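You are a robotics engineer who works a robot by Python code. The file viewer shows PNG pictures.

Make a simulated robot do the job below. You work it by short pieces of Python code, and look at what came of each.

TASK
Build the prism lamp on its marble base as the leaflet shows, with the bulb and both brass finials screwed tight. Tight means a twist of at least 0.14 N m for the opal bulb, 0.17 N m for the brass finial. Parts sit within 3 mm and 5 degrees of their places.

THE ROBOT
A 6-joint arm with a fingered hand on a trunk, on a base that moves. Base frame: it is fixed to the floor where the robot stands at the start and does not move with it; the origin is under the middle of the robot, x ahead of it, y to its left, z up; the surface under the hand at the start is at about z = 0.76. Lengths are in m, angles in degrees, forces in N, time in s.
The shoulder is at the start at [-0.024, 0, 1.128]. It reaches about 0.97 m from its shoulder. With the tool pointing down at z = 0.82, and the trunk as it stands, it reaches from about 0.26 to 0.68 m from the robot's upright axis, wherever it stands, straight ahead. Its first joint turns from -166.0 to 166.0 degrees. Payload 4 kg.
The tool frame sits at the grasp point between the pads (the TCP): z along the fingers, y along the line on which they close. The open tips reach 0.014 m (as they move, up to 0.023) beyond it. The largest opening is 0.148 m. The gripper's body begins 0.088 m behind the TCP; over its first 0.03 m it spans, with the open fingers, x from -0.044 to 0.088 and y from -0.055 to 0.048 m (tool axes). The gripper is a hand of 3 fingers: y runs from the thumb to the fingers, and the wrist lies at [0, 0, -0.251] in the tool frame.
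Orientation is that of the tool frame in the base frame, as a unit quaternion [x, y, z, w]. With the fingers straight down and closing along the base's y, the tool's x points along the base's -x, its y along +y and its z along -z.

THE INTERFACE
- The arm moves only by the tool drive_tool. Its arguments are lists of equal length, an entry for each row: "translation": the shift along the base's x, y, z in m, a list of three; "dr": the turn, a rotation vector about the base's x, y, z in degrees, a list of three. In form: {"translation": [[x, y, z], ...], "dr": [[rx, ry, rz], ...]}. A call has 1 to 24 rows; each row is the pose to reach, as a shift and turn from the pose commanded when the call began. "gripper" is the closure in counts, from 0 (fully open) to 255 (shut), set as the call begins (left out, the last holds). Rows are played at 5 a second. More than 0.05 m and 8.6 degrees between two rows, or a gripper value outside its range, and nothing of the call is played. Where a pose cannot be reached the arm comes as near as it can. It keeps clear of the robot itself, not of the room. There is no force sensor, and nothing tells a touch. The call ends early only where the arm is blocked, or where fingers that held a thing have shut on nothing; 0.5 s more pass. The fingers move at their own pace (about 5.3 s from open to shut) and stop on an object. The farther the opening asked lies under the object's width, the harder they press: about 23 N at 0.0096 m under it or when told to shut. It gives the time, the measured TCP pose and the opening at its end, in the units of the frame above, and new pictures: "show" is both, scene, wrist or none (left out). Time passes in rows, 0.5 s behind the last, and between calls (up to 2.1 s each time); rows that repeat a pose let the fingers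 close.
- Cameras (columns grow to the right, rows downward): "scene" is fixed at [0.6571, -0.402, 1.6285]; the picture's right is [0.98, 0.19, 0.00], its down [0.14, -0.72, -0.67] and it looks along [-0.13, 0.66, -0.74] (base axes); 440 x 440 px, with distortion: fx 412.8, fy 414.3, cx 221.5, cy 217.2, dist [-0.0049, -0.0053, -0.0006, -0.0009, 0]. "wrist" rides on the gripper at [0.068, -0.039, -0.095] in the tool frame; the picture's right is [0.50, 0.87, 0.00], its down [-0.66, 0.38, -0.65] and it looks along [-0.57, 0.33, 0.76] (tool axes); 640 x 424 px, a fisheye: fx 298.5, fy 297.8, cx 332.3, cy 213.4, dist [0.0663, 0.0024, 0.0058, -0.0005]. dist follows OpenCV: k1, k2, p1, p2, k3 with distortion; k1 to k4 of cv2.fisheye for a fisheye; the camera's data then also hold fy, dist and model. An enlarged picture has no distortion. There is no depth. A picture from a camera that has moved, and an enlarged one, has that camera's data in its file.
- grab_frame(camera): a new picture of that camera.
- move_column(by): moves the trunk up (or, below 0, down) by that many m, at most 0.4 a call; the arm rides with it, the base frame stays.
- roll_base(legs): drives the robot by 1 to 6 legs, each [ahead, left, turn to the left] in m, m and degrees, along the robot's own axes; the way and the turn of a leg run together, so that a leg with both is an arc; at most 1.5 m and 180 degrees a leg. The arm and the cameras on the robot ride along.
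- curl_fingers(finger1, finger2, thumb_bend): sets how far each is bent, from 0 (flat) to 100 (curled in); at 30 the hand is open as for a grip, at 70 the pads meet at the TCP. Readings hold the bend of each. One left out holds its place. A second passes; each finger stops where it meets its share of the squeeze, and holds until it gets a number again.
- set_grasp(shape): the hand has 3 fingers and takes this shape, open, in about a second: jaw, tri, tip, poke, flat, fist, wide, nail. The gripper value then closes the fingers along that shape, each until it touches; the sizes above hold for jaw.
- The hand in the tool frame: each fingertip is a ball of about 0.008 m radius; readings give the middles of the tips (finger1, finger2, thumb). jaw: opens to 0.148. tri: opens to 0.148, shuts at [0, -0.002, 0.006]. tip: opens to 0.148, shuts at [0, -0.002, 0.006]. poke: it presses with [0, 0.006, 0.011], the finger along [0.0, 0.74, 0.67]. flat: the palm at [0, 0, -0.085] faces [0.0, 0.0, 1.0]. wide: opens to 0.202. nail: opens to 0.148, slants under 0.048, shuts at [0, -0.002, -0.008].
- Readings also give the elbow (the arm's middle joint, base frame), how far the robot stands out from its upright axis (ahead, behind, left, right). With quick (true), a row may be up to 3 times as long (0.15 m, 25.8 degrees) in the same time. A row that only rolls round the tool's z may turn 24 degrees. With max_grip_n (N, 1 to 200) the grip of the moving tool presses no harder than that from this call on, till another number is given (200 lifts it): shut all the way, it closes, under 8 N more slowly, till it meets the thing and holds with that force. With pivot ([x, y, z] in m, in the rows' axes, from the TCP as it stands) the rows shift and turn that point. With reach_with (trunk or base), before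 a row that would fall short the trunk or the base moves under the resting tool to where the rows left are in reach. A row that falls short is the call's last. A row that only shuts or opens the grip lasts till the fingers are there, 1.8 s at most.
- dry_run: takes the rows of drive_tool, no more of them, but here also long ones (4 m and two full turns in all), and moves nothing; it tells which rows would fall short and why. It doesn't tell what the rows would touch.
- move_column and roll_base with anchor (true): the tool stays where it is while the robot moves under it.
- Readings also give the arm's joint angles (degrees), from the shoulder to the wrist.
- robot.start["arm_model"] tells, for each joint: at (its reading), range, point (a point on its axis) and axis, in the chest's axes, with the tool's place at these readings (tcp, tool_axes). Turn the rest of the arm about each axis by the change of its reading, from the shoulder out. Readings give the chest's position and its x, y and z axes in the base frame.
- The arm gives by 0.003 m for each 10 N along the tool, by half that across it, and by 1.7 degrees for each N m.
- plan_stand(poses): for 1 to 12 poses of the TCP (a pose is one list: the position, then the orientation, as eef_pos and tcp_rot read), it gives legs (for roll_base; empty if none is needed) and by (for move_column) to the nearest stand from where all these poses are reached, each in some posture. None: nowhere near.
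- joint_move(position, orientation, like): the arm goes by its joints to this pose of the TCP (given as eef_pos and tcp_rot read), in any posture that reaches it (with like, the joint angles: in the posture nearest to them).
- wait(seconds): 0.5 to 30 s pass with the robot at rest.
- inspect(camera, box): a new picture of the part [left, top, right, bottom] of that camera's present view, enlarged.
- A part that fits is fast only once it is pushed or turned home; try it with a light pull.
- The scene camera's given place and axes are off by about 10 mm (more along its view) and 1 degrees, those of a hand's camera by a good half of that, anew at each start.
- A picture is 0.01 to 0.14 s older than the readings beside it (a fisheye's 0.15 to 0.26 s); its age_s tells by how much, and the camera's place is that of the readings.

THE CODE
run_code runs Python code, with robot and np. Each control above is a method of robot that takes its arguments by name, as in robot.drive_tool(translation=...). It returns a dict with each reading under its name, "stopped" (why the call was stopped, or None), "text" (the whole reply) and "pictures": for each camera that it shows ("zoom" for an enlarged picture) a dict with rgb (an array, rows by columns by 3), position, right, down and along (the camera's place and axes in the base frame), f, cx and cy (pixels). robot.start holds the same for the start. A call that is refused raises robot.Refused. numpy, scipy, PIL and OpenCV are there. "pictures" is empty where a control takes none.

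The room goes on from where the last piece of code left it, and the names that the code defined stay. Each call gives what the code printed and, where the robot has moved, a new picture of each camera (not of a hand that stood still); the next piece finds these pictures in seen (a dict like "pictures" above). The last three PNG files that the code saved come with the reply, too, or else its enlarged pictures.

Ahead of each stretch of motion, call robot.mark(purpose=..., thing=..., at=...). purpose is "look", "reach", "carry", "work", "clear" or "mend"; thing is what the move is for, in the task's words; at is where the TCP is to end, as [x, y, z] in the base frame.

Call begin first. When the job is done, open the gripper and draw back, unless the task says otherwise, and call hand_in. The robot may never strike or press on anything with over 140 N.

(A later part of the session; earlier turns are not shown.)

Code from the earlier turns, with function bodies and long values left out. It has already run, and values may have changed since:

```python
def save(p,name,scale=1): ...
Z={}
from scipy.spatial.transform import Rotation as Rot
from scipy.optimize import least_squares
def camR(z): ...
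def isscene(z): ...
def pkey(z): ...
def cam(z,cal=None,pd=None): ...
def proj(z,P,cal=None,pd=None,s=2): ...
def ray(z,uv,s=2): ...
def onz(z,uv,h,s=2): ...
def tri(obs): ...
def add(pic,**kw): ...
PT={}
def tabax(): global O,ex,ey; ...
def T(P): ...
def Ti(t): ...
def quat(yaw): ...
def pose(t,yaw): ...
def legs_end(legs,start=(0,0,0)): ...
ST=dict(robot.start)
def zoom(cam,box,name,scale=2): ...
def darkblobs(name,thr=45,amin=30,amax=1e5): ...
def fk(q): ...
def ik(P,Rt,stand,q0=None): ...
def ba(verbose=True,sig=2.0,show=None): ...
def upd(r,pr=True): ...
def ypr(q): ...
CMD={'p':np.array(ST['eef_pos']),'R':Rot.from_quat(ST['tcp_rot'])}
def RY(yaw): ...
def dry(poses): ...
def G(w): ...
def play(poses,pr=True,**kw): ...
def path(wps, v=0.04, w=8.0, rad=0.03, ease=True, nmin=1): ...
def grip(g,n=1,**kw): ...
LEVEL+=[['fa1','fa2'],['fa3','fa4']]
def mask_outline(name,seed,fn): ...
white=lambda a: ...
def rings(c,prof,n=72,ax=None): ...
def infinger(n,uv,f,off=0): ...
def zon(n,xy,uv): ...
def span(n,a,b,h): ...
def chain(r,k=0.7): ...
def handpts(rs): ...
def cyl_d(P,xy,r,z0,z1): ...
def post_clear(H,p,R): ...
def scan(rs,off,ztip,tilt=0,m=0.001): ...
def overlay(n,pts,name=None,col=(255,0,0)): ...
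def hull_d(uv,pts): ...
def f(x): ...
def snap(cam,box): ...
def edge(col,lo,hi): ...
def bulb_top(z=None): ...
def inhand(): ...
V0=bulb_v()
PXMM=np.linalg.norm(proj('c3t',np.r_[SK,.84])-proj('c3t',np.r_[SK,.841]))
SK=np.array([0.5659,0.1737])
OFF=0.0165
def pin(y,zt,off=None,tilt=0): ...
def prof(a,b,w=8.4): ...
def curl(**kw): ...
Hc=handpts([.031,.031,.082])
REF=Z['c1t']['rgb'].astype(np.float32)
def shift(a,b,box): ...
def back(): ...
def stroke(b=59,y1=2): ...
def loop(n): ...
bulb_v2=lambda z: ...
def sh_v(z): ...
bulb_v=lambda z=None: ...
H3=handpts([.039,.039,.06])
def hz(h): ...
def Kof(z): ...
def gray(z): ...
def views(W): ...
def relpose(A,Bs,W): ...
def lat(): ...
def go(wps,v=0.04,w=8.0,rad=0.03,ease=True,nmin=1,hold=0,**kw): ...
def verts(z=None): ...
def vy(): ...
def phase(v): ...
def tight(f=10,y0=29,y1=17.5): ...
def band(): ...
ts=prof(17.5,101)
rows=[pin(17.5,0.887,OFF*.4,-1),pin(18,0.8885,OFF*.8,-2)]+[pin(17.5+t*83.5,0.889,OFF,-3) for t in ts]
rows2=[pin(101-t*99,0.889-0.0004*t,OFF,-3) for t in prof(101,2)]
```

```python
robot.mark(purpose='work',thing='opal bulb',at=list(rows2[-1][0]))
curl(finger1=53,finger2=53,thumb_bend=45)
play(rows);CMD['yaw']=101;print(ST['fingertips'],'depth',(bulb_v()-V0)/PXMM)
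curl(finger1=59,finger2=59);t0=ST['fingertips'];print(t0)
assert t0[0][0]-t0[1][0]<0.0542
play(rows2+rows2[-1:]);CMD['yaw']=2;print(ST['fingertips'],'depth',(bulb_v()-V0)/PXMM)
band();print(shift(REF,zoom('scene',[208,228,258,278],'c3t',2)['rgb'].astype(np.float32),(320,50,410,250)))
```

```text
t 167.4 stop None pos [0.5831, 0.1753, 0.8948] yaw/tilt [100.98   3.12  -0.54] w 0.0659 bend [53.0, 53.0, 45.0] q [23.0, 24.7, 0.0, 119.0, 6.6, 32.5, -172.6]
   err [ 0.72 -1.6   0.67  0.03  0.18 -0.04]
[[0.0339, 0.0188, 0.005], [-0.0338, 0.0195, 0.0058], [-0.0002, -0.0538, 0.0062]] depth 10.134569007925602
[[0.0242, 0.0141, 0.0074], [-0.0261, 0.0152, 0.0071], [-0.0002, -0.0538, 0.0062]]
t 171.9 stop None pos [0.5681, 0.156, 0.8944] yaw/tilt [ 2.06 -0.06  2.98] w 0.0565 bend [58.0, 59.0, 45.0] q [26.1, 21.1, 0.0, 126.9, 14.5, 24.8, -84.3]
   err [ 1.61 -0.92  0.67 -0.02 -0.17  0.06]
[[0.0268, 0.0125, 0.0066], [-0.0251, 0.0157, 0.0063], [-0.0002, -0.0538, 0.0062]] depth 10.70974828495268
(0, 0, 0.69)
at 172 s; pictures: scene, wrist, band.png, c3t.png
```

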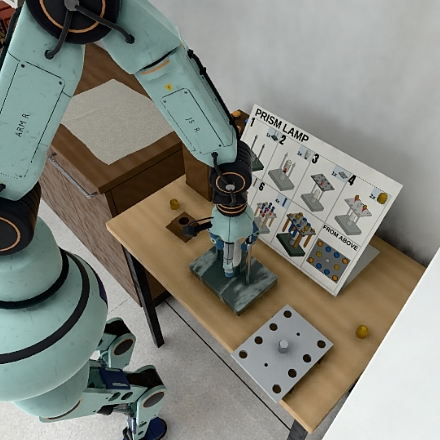

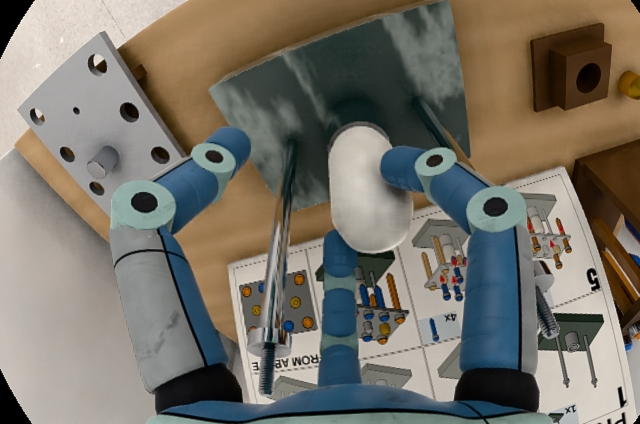

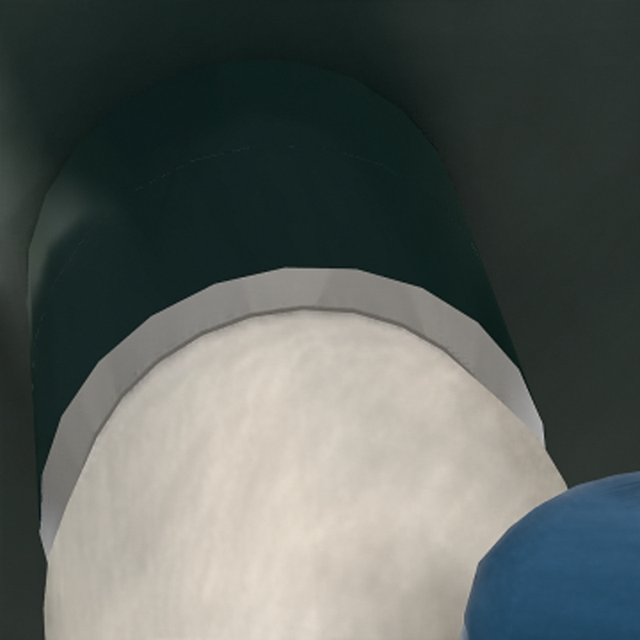

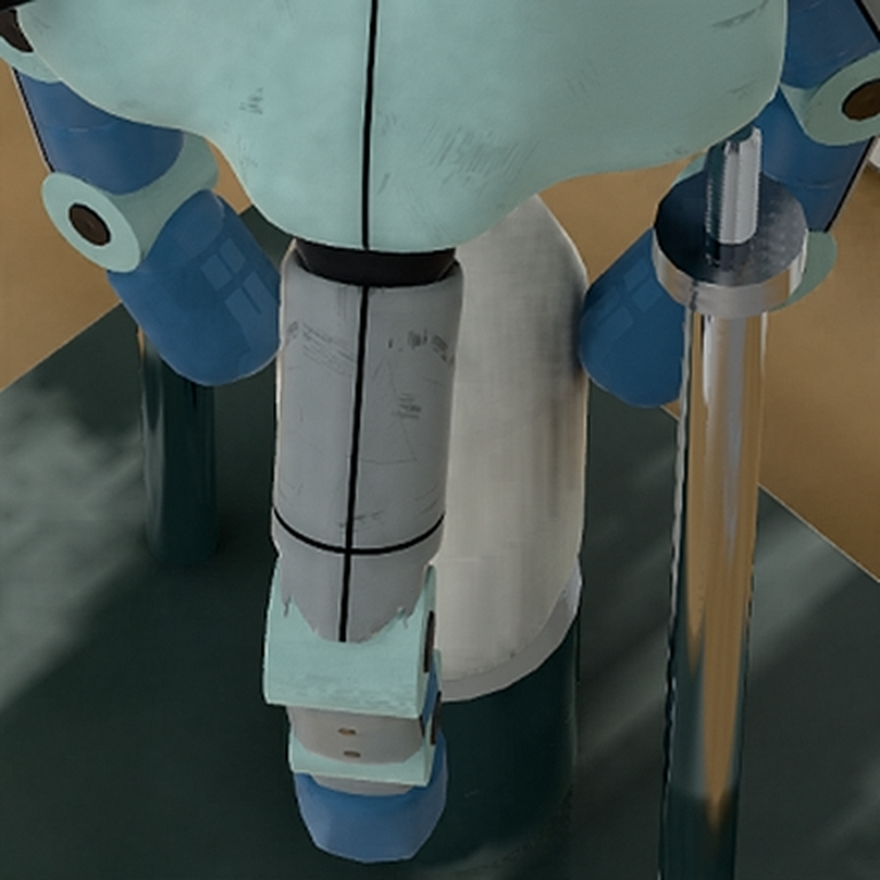

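```python
from scipy.ndimage import gaussian_filter1d as gf
from scipy.signal import find_peaks
def verts(z=None):
    z=z or snap('wrist',[295,90,388,183]);g=z['rgb'][...,0].astype(float);out=[]
    us=np.arange(200,430);e0=np.zeros(len(us));e1=e0.copy()
    for k,u in enumerate(us):
        d=np.diff(g[:,u]);i=140+int(np.argmax(d[140:]>15));i+=int(np.argmax(d[i:i+3]));w=np.clip(d[i-2:i+3],0,None);e0[k]=w@np.arange(i-2,i+3)/w.sum()
        j=i+20+int(np.argmax(d[i+20:i+60]));w=np.clip(d[j-2:j+3],0,None);e1[k]=w@np.arange(j-2,j+3)/w.sum()
    for e in (e0,e1):
        c=np.polyfit(us,e,2);u0=-c[1]/2/c[0];d2=gf(e,5,order=2);pk=find_peaks(d2,distance=30)[0];out.append([int(round((us[p]-u0)*2)) for p in pk if 25<p<len(us)-25])
    print('   ',out[1]);return out
rows=[pin(6,.889,OFF,-2.5),pin(13,.888,OFF*.8,-1.5),pin(20,.887,OFF*.45,-.7),pin(25,.886,OFF*.15),pin(29,.885,0)]
print([round(float(post_clear(H3,p,R)[0])*1e3,1) for p,R in rows])
robot.mark(purpose='work',thing='opal bulb',at=list(rows[-1][0]))
curl(finger1=53,finger2=53,thumb_bend=50)
play(rows,gripper=G(0.056));CMD['yaw']=29
def tight(f=10,y0=29,y1=17.5):
    if abs(CMD['yaw']-y0)>1: go([np.r_[SK,0.891,y0]],pr=False)
    grip(255,max_grip_n=f,pr=False);p0=phase(verts()[1]);y=vy();print(ST['width'])
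    r=go([np.r_[SK,0.891,y1]],w=5,hold=2,pr=False)
    a=vy();p1=phase(verts()[1]);zoom('wrist',[295,90,388,183],'c2w',1);z=snap('scene',[208,228,258,278]);l=lat()
    grip(G(0.048),pr=False);b=vy();p2=phase(verts()[1])
    print('yaw',y,a,b,'slip',round((p0-p1+.7)%12.86-.7,2),round((p0-p2+.7)%12.86-.7,2),np.round(r['err'],2),l,shift(REF,z['rgb'].astype(np.float32),(320,50,410,250)))
    return (p0-p2+.7)%12.86-.7
tight(y1=19)
```

```text
[8.9, 11.2, 11.7, 11.5, 6.9]
t 174.4 stop None pos [0.566, 0.1721, 0.8927] yaw/tilt [29.32  0.   -0.  ] w 0.0567 bend [55.0, 55.0, 55.0] q [22.1, 22.2, 0.0, 124.7, 6.4, 26.3, -100.1]
   err [ 0.1  -1.6   1.7   0.    0.    0.32]
    [-164, -84, -2, 86, 164]
0.0368
    [-192, -114, -26, 54, 136]
    [-189, -113, -25, 55, 141]
yaw 0.298 0.088 -0.244 slip 4.54 4.24 [ 0.7  -0.9  -0.3   0.11  0.02  0.  ] [-2.  -1.4  0.5] (0, 0, 0.61)
at 179 s; pictures: scene, wrist, c2w.png
```

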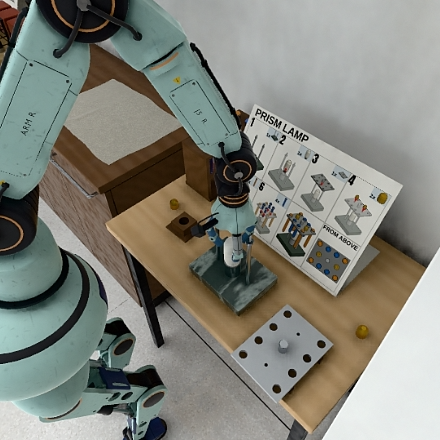

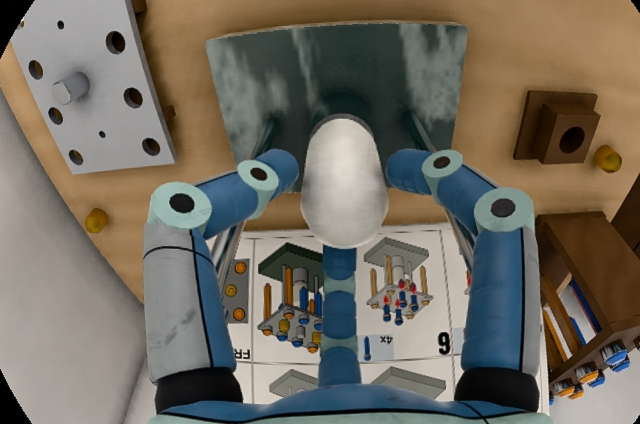

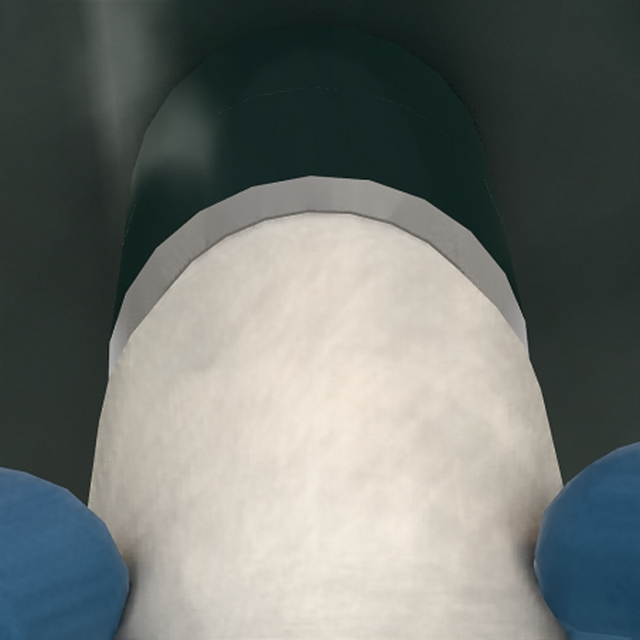

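```python
robot.mark(purpose='work',thing='opal bulb',at=list(np.r_[SK,0.891]))
tight(f=14,y1=17.5)
```

```text
[-132, -46, 42, 122]
0.0358
    [-163, -79, 7, 91]
    [-162, -84, 4, 90, 168]
yaw -0.15 1.406 0.125 slip 4.94 5.4 [ 1.2  -0.6  -0.5   0.1   0.13  0.45] [-1.9 -0.9  0.4] (0, 0, 0.63)
at 183 s; pictures: scene, wrist, c2w.png
```

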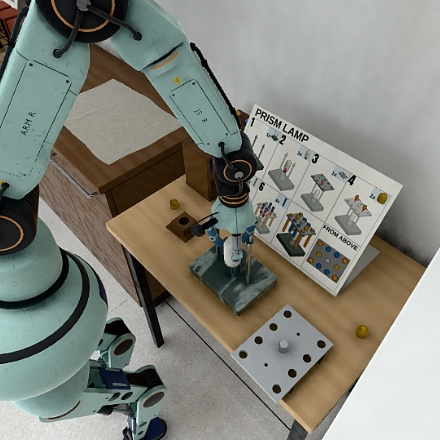

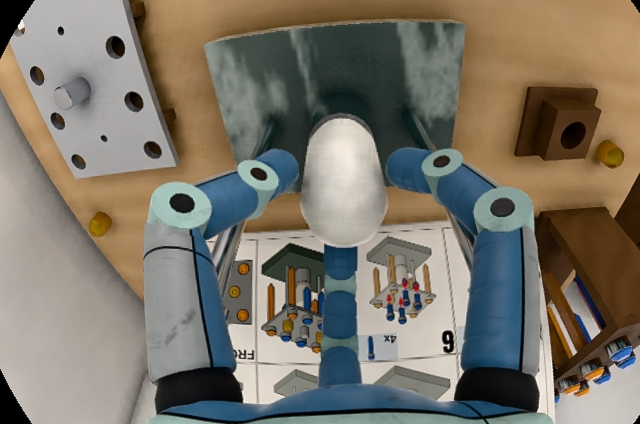

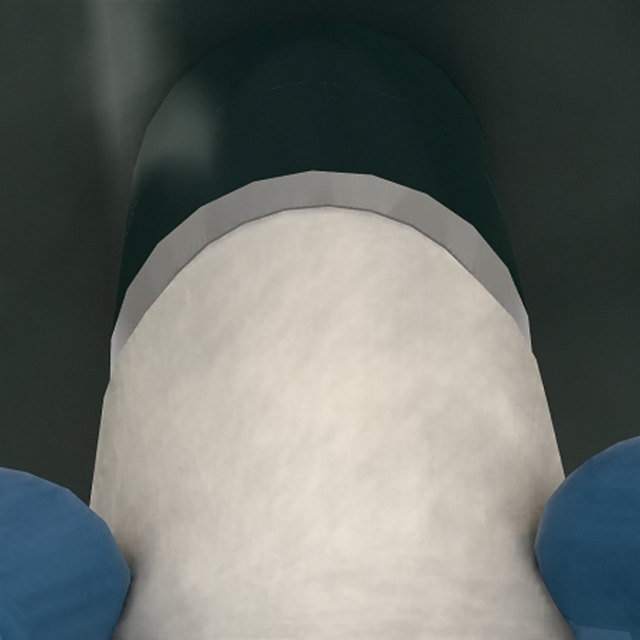

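```python
robot.mark(purpose='work',thing='opal bulb',at=list(np.r_[SK,0.891]))
go([np.r_[SK,0.891,29]],pr=False);r=grip(255,max_grip_n=17,pr=False);p0=phase(verts()[1]);print('start',vy(),r['err'],ST['width'])
P=path([np.r_[SK,0.891,17.5]],w=5);r=play([(p[:3],RY(p[3])) for p in list(P)+[P[-1]]*2],pr=False);CMD['yaw']=17.5
a=vy();p1=phase(verts()[1]);print('end',a,(p0-p1+.7)%12.86-.7,r['err'],lat());zoom('wrist',[295,90,388,183],'c2w',1)
robot.mark(purpose='clear',thing='opal bulb',at=list(np.r_[SK,0.891]))
r=grip(G(0.05),pr=False);b=vy();p2=phase(verts()[1]);print('free',b,(p0-p2+.7)%12.86-.7,r['err'],'twist',(a-b)/1.7)
print(shift(REF,zoom('scene',[208,228,258,278],'c3t',2)['rgb'].astype(np.float32),(320,50,410,250)))
```

```text
[-171, -91, -7, 79, 161]
start -0.023 [ 0.3    -0.6     0.     -0.0287  0.111  -0.0379] 0.0348
    [-139, -59, 31, 115]
end 0.684 7.437387966535687 [ 1.1    -0.5    -0.3     0.1917  0.2615  0.6896] [-1.9 -2.5  0.3]
    [-140, -56, 30, 116]
free 0.033 7.36299060288474 [-0.4    -1.      1.3    -0.0174  0.1133 -0.0077] twist 0.3829411764705883
(0, 0, 0.58)
at 187 s; pictures: scene, wrist, c2w.png, c3t.png
```

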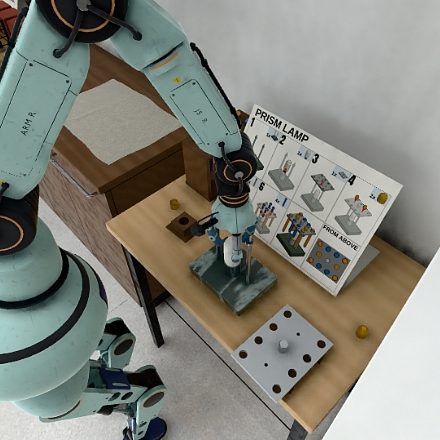

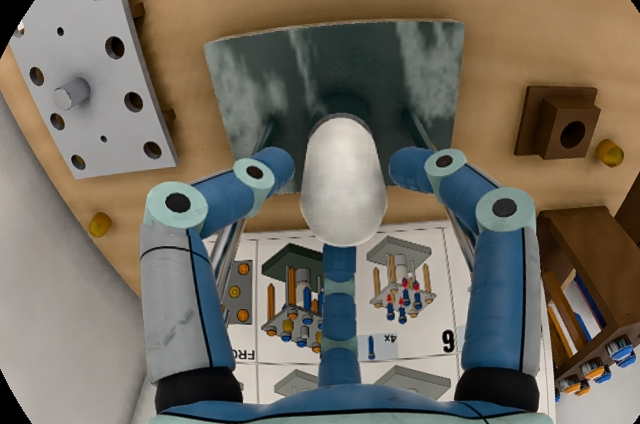

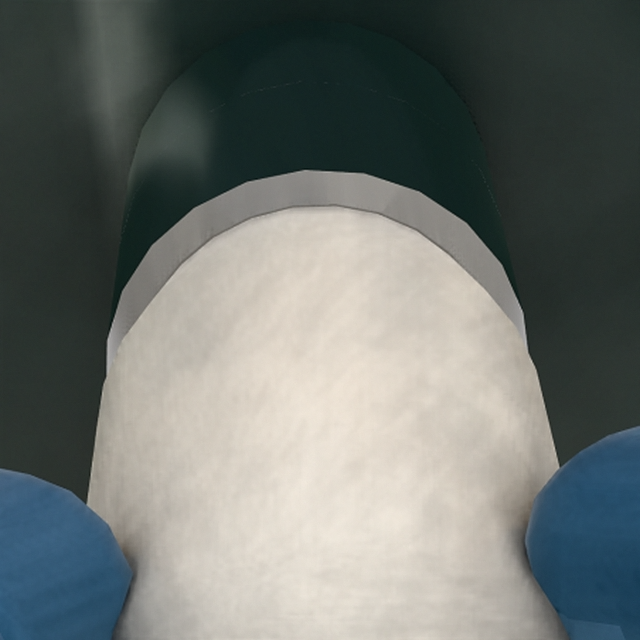

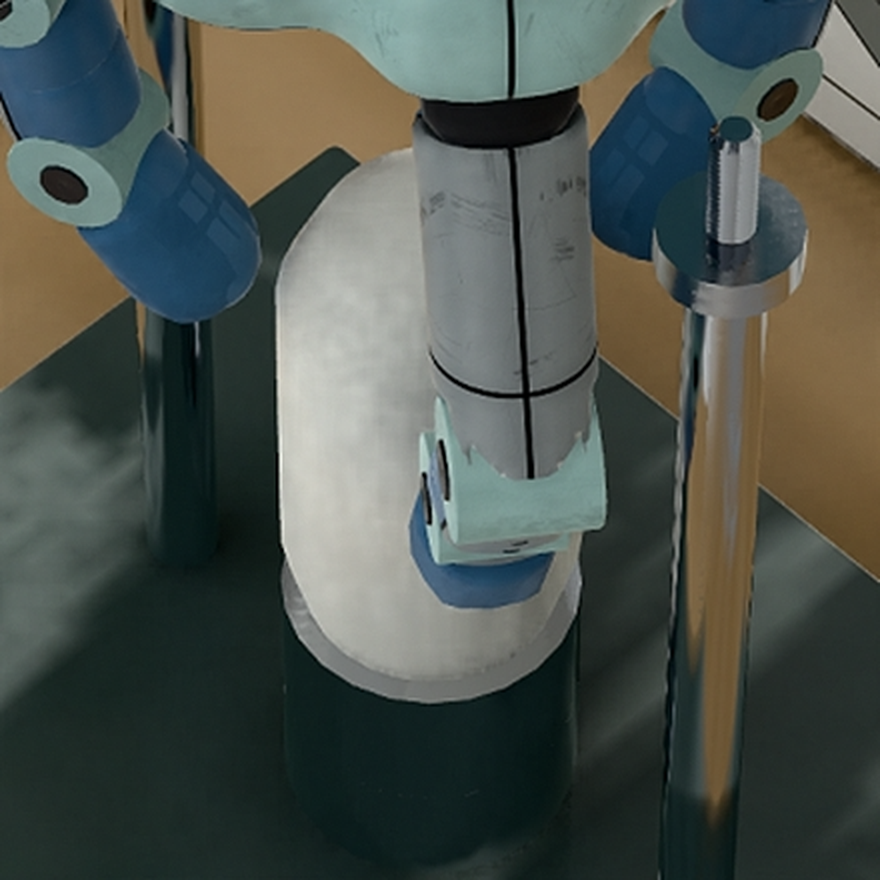

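```python
kn=PT['knob']
wps=[np.r_[SK,0.92,22],np.r_[SK,1.005,22],np.r_[Ti([0.13,-0.04,1.005]),22],np.r_[kn[:2],0.90,22],np.r_[kn[:2],0.83,22]]
H=handpts([.033]*3);print(min(post_clear(H,p[:3],RY(p[3]))[0] for p in path(wps,v=0.005,rad=0.025)))
robot.mark(purpose='reach',thing='top plate',at=list(wps[-1][:3]))
go(wps,v=0.035,rad=0.025,hold=2)
zoom('wrist',[180,10,500,200],'p1',2);zoom('wrist',[300,110,380,190],'p1k',2)
print({k:np.round(proj('p1',PT[k])).tolist() for k in ['knob','sN','hl0','hr0','hl1','hr1','pNL','pNR']},proj('p1k',kn))
```

```text
0.0031845970988026075
t 190.8 stop None pos [0.7029, 0.0005, 0.8323] yaw/tilt [21.9   0.27  0.18] w 0.0503 bend [56.0, 56.0, 56.0] q [47.1, 40.6, 0.0, 104.1, 10.9, 30.9, -121.2]
   err [ 2.09  0.65  2.3   0.18  0.27 -0.1 ]
{'knob': [637.0, 957.0], 'sN': [645.0, 568.0], 'hl0': [1015.0, 414.0], 'hr0': [288.0, 402.0], 'hl1': [932.0, 753.0], 'hr1': [345.0, 746.0], 'pNL': [1210.0, 228.0], 'pNR': [104.0, 205.0]} [ 679.6407 1084.4958]
at 191 s; pictures: scene, wrist, p1.png, p1k.png
```

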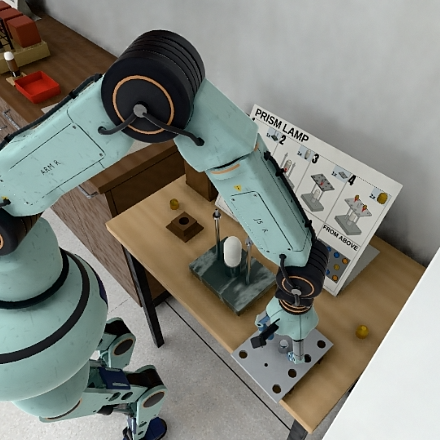

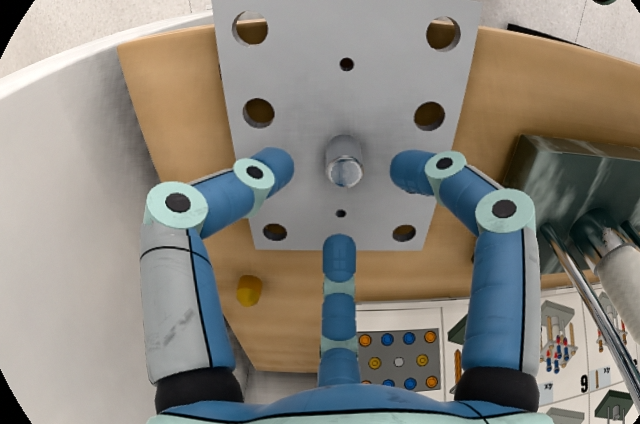

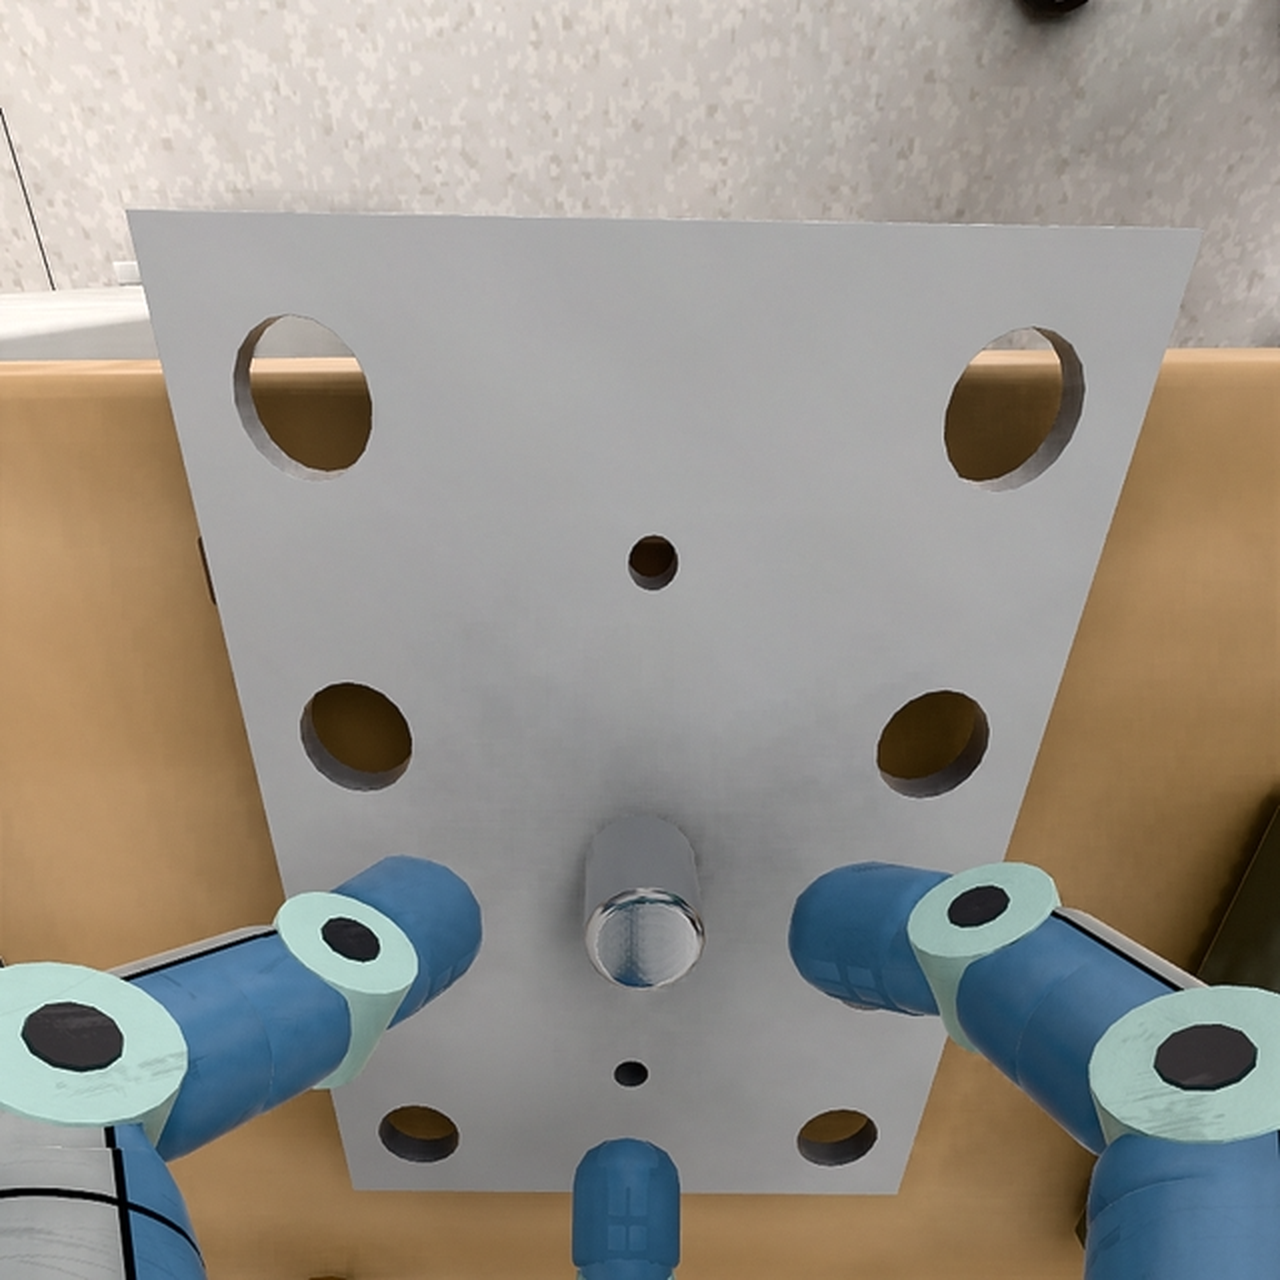

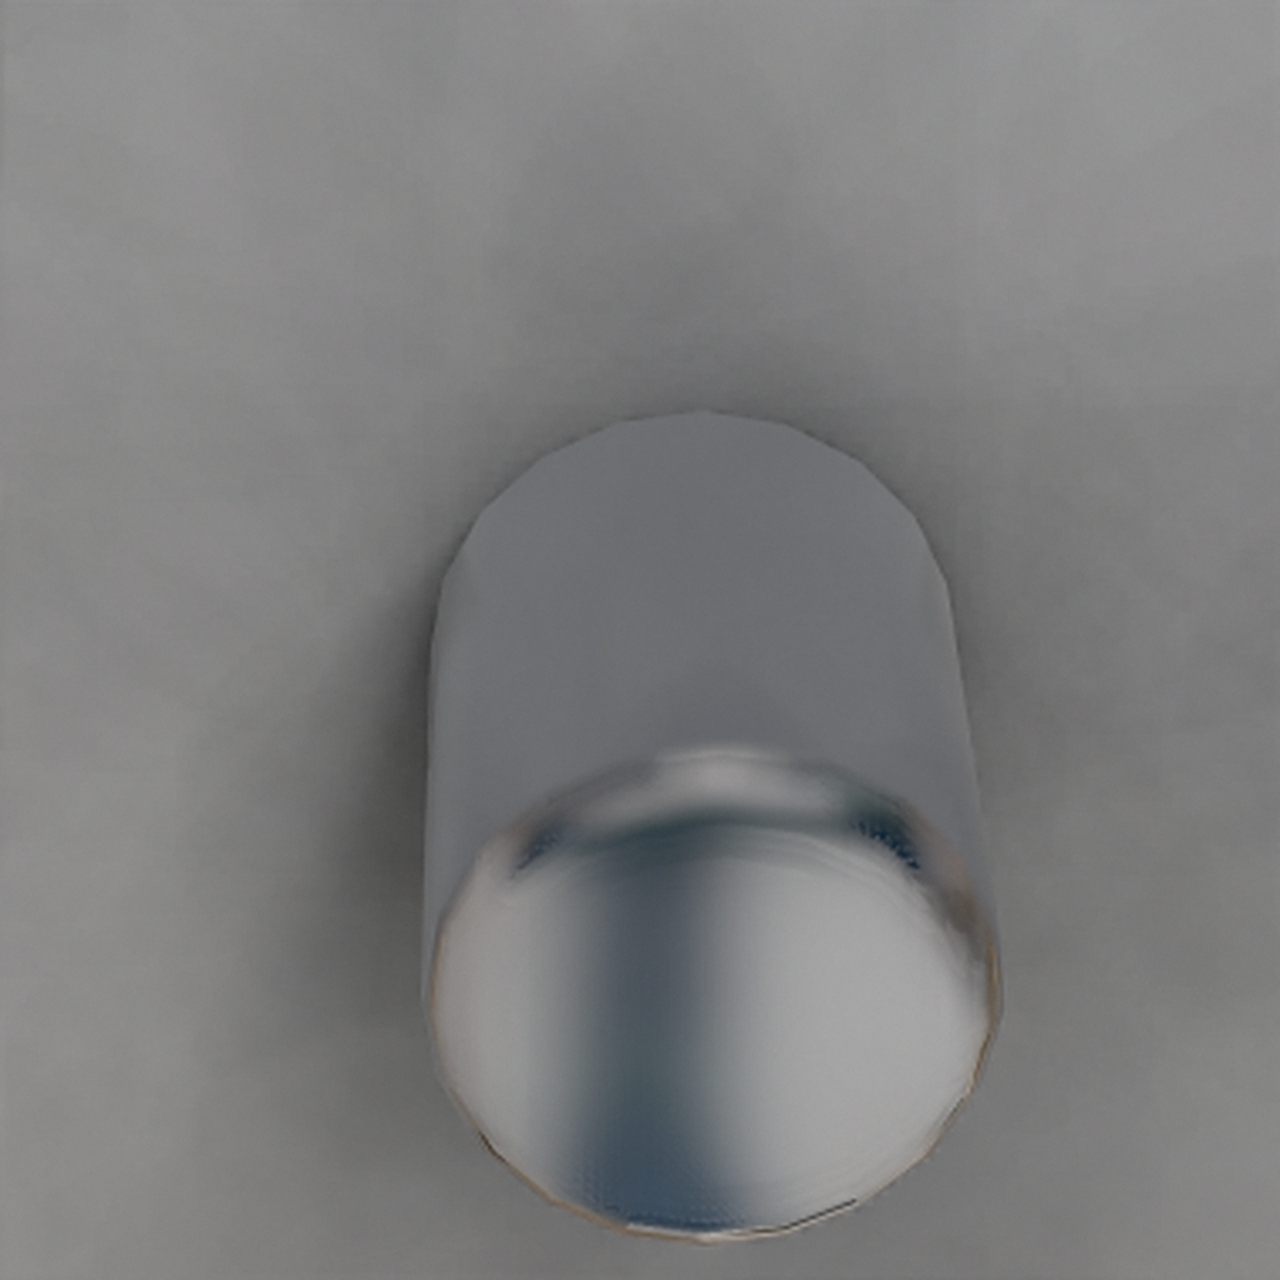

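```python
c=(PT['sN']+PT['sF'])/2;u=PT['sF']-PT['sN'];u[2]=0;u/=np.linalg.norm(u);v=np.cross([0,0,1],u)
for k in LEVEL[5]: print(k,np.round([(PT[k]-c)@u*1e3,(PT[k]-c)@v*1e3],2),end=';')
print(np.linalg.norm(PT['studL']-PT['studR']))
PM={'sN':(-50,0),'sF':(50,0),'pNL':(-88,66.2),'pNR':(-88,-66.2),'pFL':(88,66.2),'pFR':(88,-66.2)}
for i,a in enumerate((-69.1,-23.03,23.03,69.1)): PM['hl%d'%i]=(a,48.1);PM['hr%d'%i]=(a,-48.1)
PM={k:np.r_[np.array(p)*1e-3,0] for k,p in PM.items()}
def pnp(obs,c0,a0):
    def f(x):
        R=Rot.from_euler('zyx',x[3:],degrees=True)
        return np.concatenate([proj(n,x[:3]+R.apply(PM[k]))-uv for n,o in obs.items() for k,uv in o.items()])
    s=least_squares(f,np.r_[c0,a0,0,0],x_scale=[.001]*3+[.1]*3,loss='soft_l1');print('res',np.round(s.fun,1));return s.x
x=pnp({'p1':dict(sN=(653,563),sF=(631,1074),pNR=(127,210),pNL=(1201,229),pFR=(353,1191),pFL=(897,1195),hr1=(357,738),hl1=(932,746),hr3=(419,1135),hl3=(837,1138))},c,51.9)
print(x,'rel tcp',x[:3]-ST['eef_pos'],'knob d',span('p1k',(422,1000),(1003,1000),x[2]+.025),'small',span('p1',(628,563),(678,563),x[2]),'big',span('p1',(301,738),(412,738),x[2]))
```

```text
pNL [-87.87  66.25];pNR [-88.19 -66.05];pFL [88.08 65.91];pFR [ 88.22 -66.29];hl0 [-69.25  48.2 ];hl1 [-23.1  48.3];hl2 [22.94 48.29];hl3 [68.99 48.13];hr0 [-69.25 -47.98];hr1 [-22.96 -48.02];hr2 [ 23.02 -48.04];hr3 [ 69.02 -48.13];sN [-50.04  -0.  ];sF [50.04 -0.  ];0.09988220080729462
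res [-0.2 -0.4  0.1 -0.3 -0.2  0.3  0.5  0.8 -0.2 -0.1  0.6 -0.2  0.  -0.1 -0.4 -1.1 -0.1  0.3 -0.1  0.6]
[ 0.6999  0.0006  0.7794 51.9293 -0.5231  0.1737] rel tcp [-0.003   0.0001 -0.0529] knob d 0.01989352930112705 small 0.007430802502522939 big 0.018538027849502682
at 191 s; pictures: none, as the robot has not moved
```

```python
tgt=[0.6998,0.0003,0.8015]
robot.mark(purpose='reach',thing='top plate',at=tgt)
go([tgt+[22]],v=0.015,gripper=G(0.031),hold=2)
zoom('wrist',[180,10,500,260],'p2',2);
```

```text
t 192.2 stop None pos [0.7008, -0.0, 0.8014] yaw/tilt [21.79  0.27  0.18] w 0.0309 bend [62.0, 62.0, 61.0] q [46.7, 44.1, 0.0, 103.9, 12.1, 27.5, -122.2]
   err [ 1.   -0.3  -0.1   0.18  0.27 -0.21]
at 192 s; pictures: scene, wrist, p2.png
```

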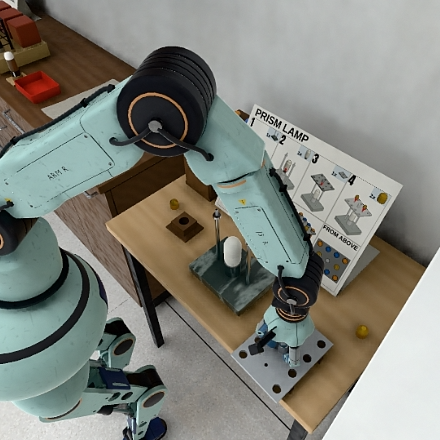

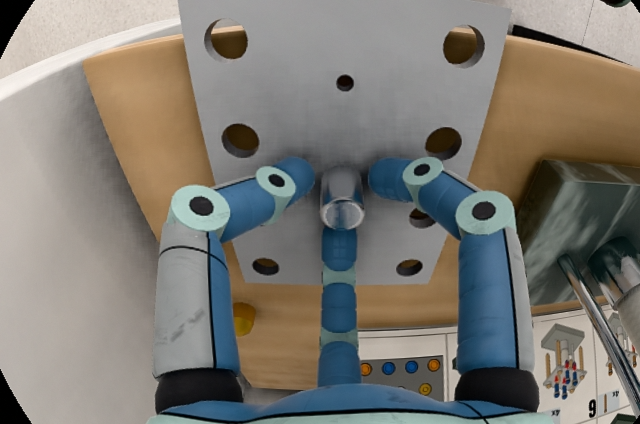

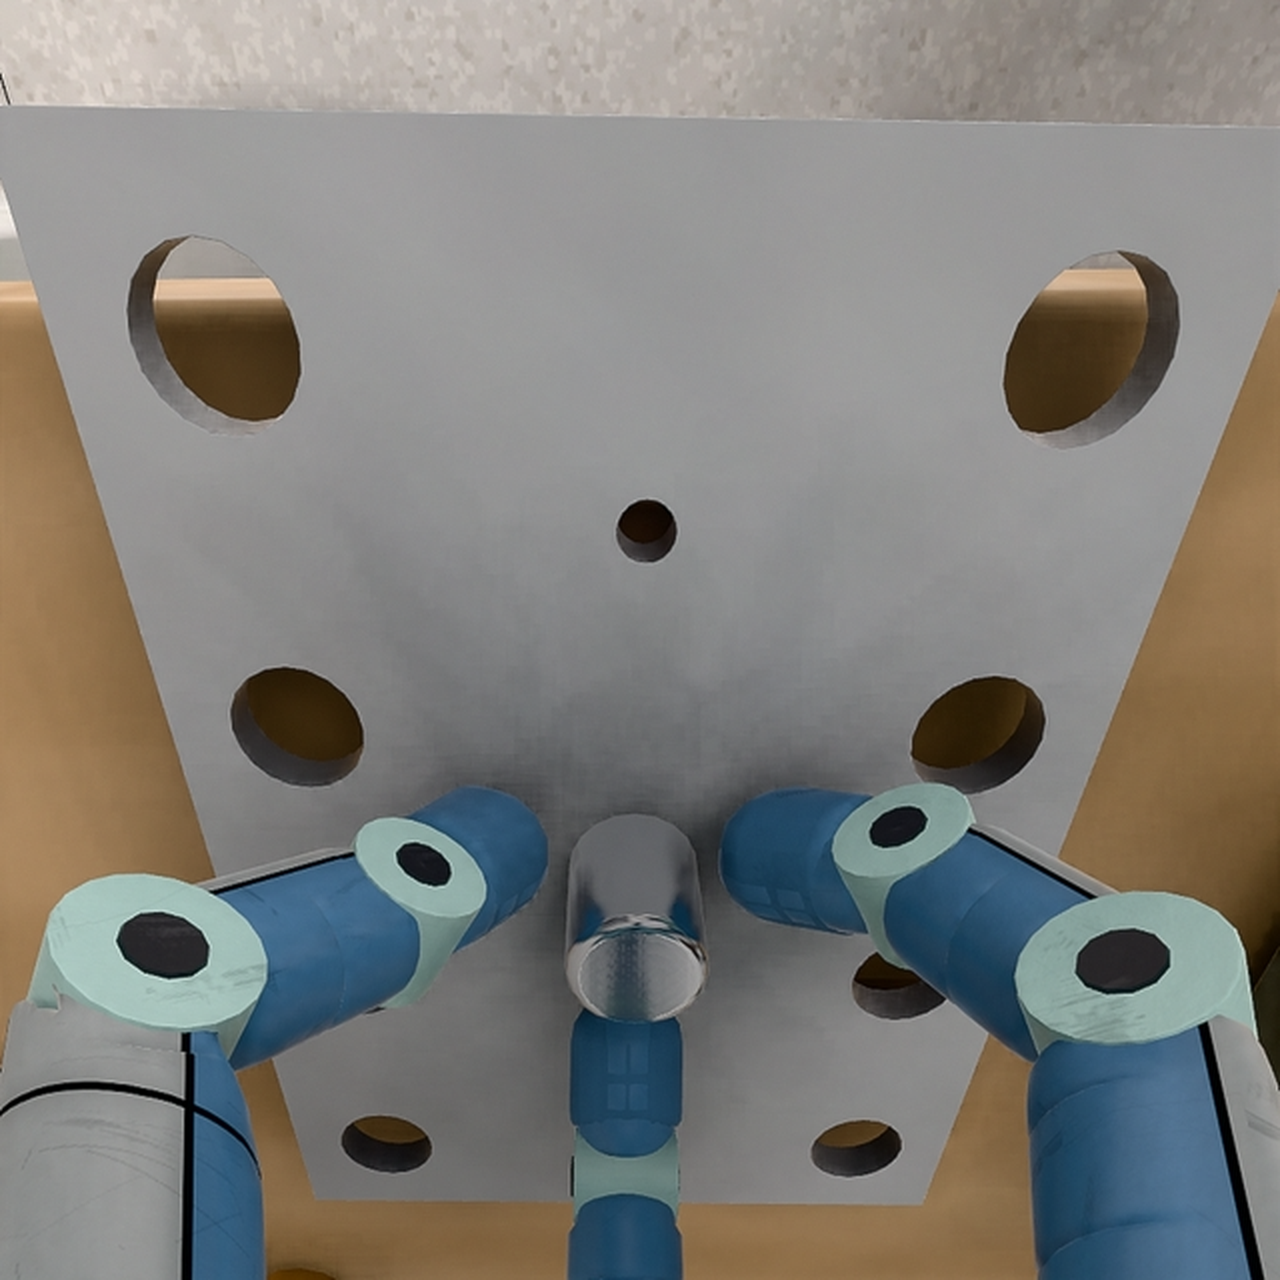

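```python
x=pnp({'p2':dict(sN=(646.5,531),pFR=(315,1199),pFL=(923,1205),hr1=(298,729),hl1=(977,737),hr3=(386.5,1146),hl3=(856,1149))},c,51.9)
d=x[:3]-ST['eef_pos'];print(x,d)
assert np.linalg.norm(d[:2])<0.002
grip(255,max_grip_n=23);print(ST['fingertips'])
robot.mark(purpose='carry',thing='top plate',at=list(CMD['p']+[0,0,.05]))
go([np.r_[CMD['p']+[0,0,.05],22]],v=0.015,hold=2)
zoom('wrist',[180,10,500,260],'p3',2);
```

```text
res [-0.   0.3 -0.1  0.8 -0.1 -0.1 -0.1 -0.2  0.   0.   0.1 -1.   0.3  0.1]
[ 0.6995  0.0002  0.7814 51.8538 -0.2223  0.024 ] [-0.0013  0.0002 -0.02  ]
t 193.7 stop None pos [0.7004, -0.001, 0.8003] yaw/tilt [21.79  0.27  0.18] w 0.0161 bend [66.0, 67.0, 66.0] q [46.7, 44.2, 0.0, 103.9, 12.1, 27.5, -122.2]
   err [ 0.6  -1.3  -1.2   0.18  0.27 -0.21]
[[0.0129, 0.0083, 0.0062], [-0.0131, 0.0061, 0.005], [-0.0004, -0.0142, 0.0047]]
t 195.3 stop None pos [0.7, 0.0001, 0.8522] yaw/tilt [21.79  0.27  0.18] w 0.0161 bend [66.0, 67.0, 66.0] q [47.3, 37.8, 0.0, 105.2, 10.5, 32.5, -120.9]
   err [ 0.2  -0.2   0.7   0.18  0.27 -0.21]
at 195 s; pictures: scene, wrist, p3.png
```

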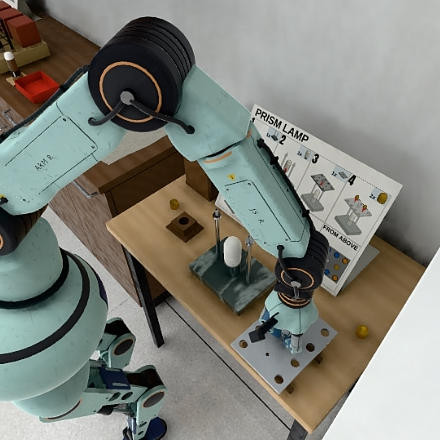

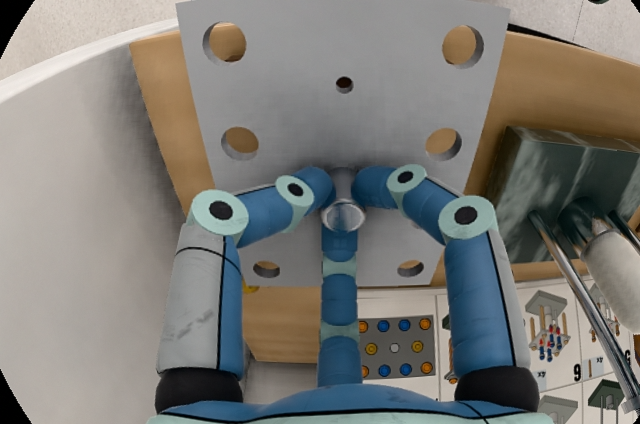

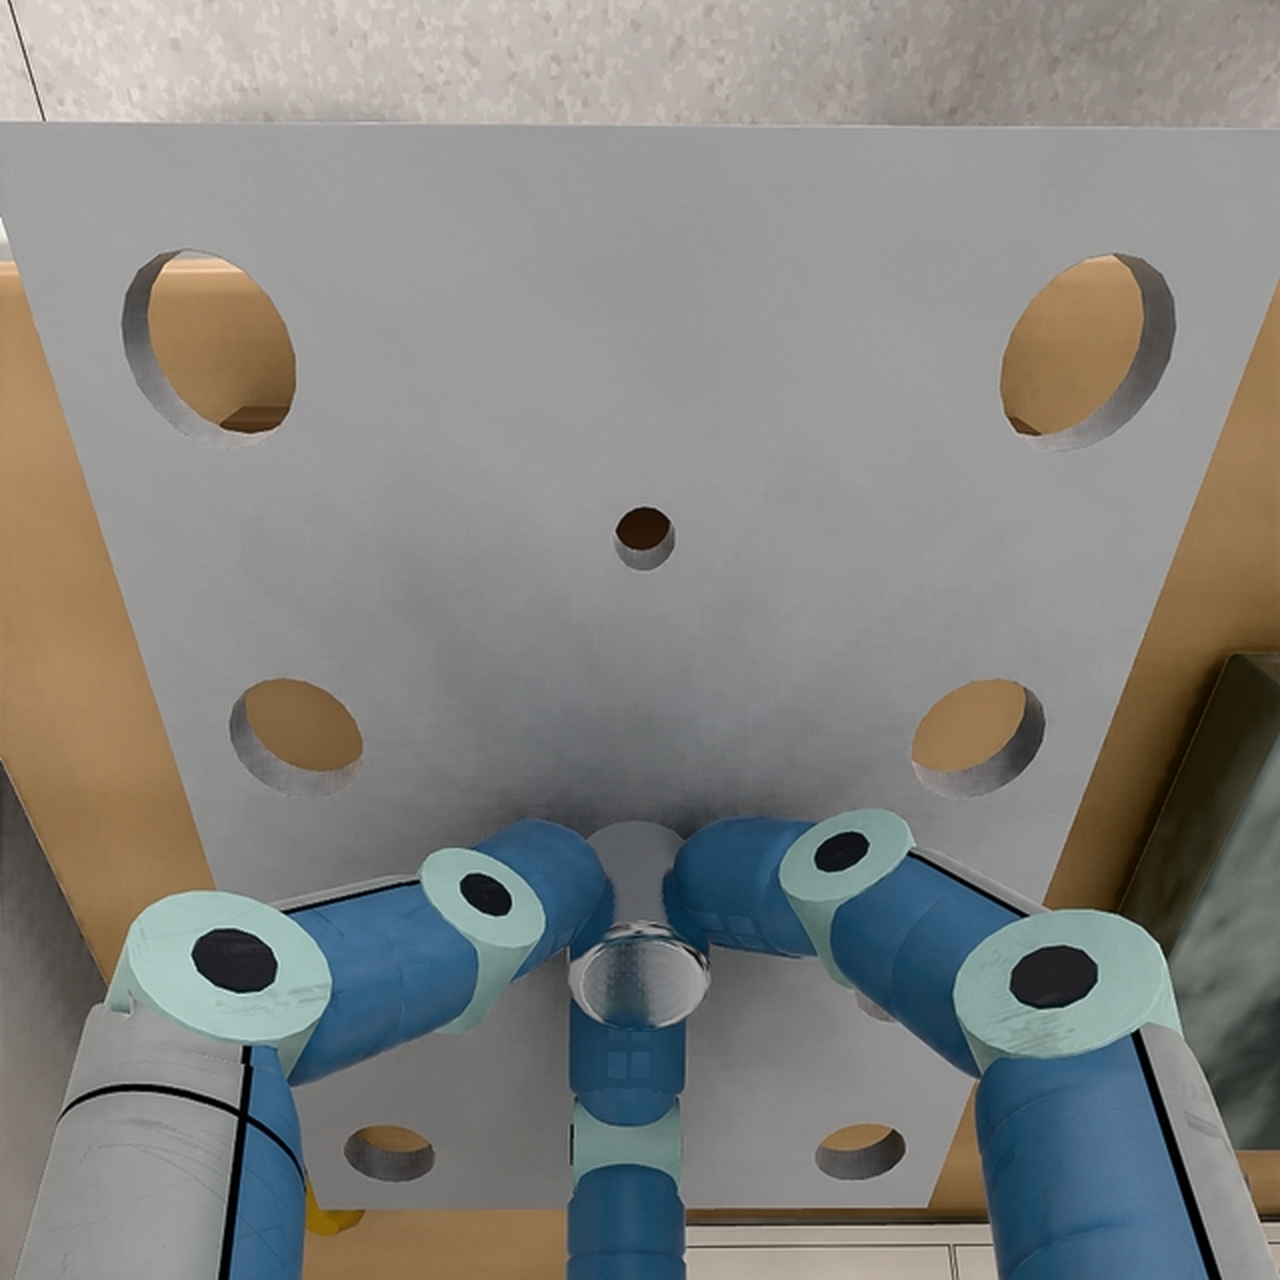

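```python
o3=dict(sN=(644.5,538.5),pFR=(318,1209),pFL=(928,1207),hr1=(296.5,740),hl1=(978,740),hr3=(389.5,1155),hl3=(860,1152))
x=pnp({'p3':o3},c+[0,0,.05],51.9);z=Z['p3']
pin_t=z['rot'].inv().apply(x[:3]-z['tcp']);Rin=z['rot'].inv()*Rot.from_euler('zyx',x[3:],degrees=True);print(x,pin_t)
ang=np.degrees(np.arctan2(ex[1],ex[0]));Rt=Rot.from_euler('z',ang,degrees=True)*Rin.inv();print(ang,ypr(Rt.as_quat()))
yw=ypr(Rt.as_quat())[0];ctr=(PT['studL']+PT['studR'])/2
tg=ctr+[0,0,0.0115]-RY(yw).apply(pin_t);print(tg)
wps=[np.r_[Ti([0.205,-0.06,1.02]),-25],np.r_[tg[:2],1.02,yw],np.r_[tg,yw]]
robot.mark(purpose='carry',thing='top plate',at=list(tg))
go(wps,v=0.025,w=6.5,rad=0.03,hold=2)
zoom('wrist',[180,10,500,260],'p4',2);zoom('wrist',[315,55,375,115],'p4h',1);zoom('scene',[190,180,280,270],'p4s',2);
```

```text
res [ 0.   0.   0.1  0.6 -0.4 -0.1 -0.1 -0.  -0.   0.  -0.  -0.9  0.4  0.3]
[ 0.7001 -0.0008  0.8342 52.2986 -0.573  -0.2548] [ 0.0002 -0.001   0.018 ]
-36.5897045447099 [-67.0985  -0.4202   0.8497]
[0.5662 0.1747 0.998 ]
t 199.4 stop None pos [0.567, 0.1732, 0.9986] yaw/tilt [-66.74  -0.16   0.03] w 0.0161 bend [66.0, 67.0, 66.0] q [22.8, 8.9, 0.0, 121.4, 4.2, 42.7, -2.1]
   err [ 0.83 -1.51  0.59  0.03 -0.16  0.35]
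at 199 s; pictures: scene, wrist, p4.png, p4h.png, p4s.png
```

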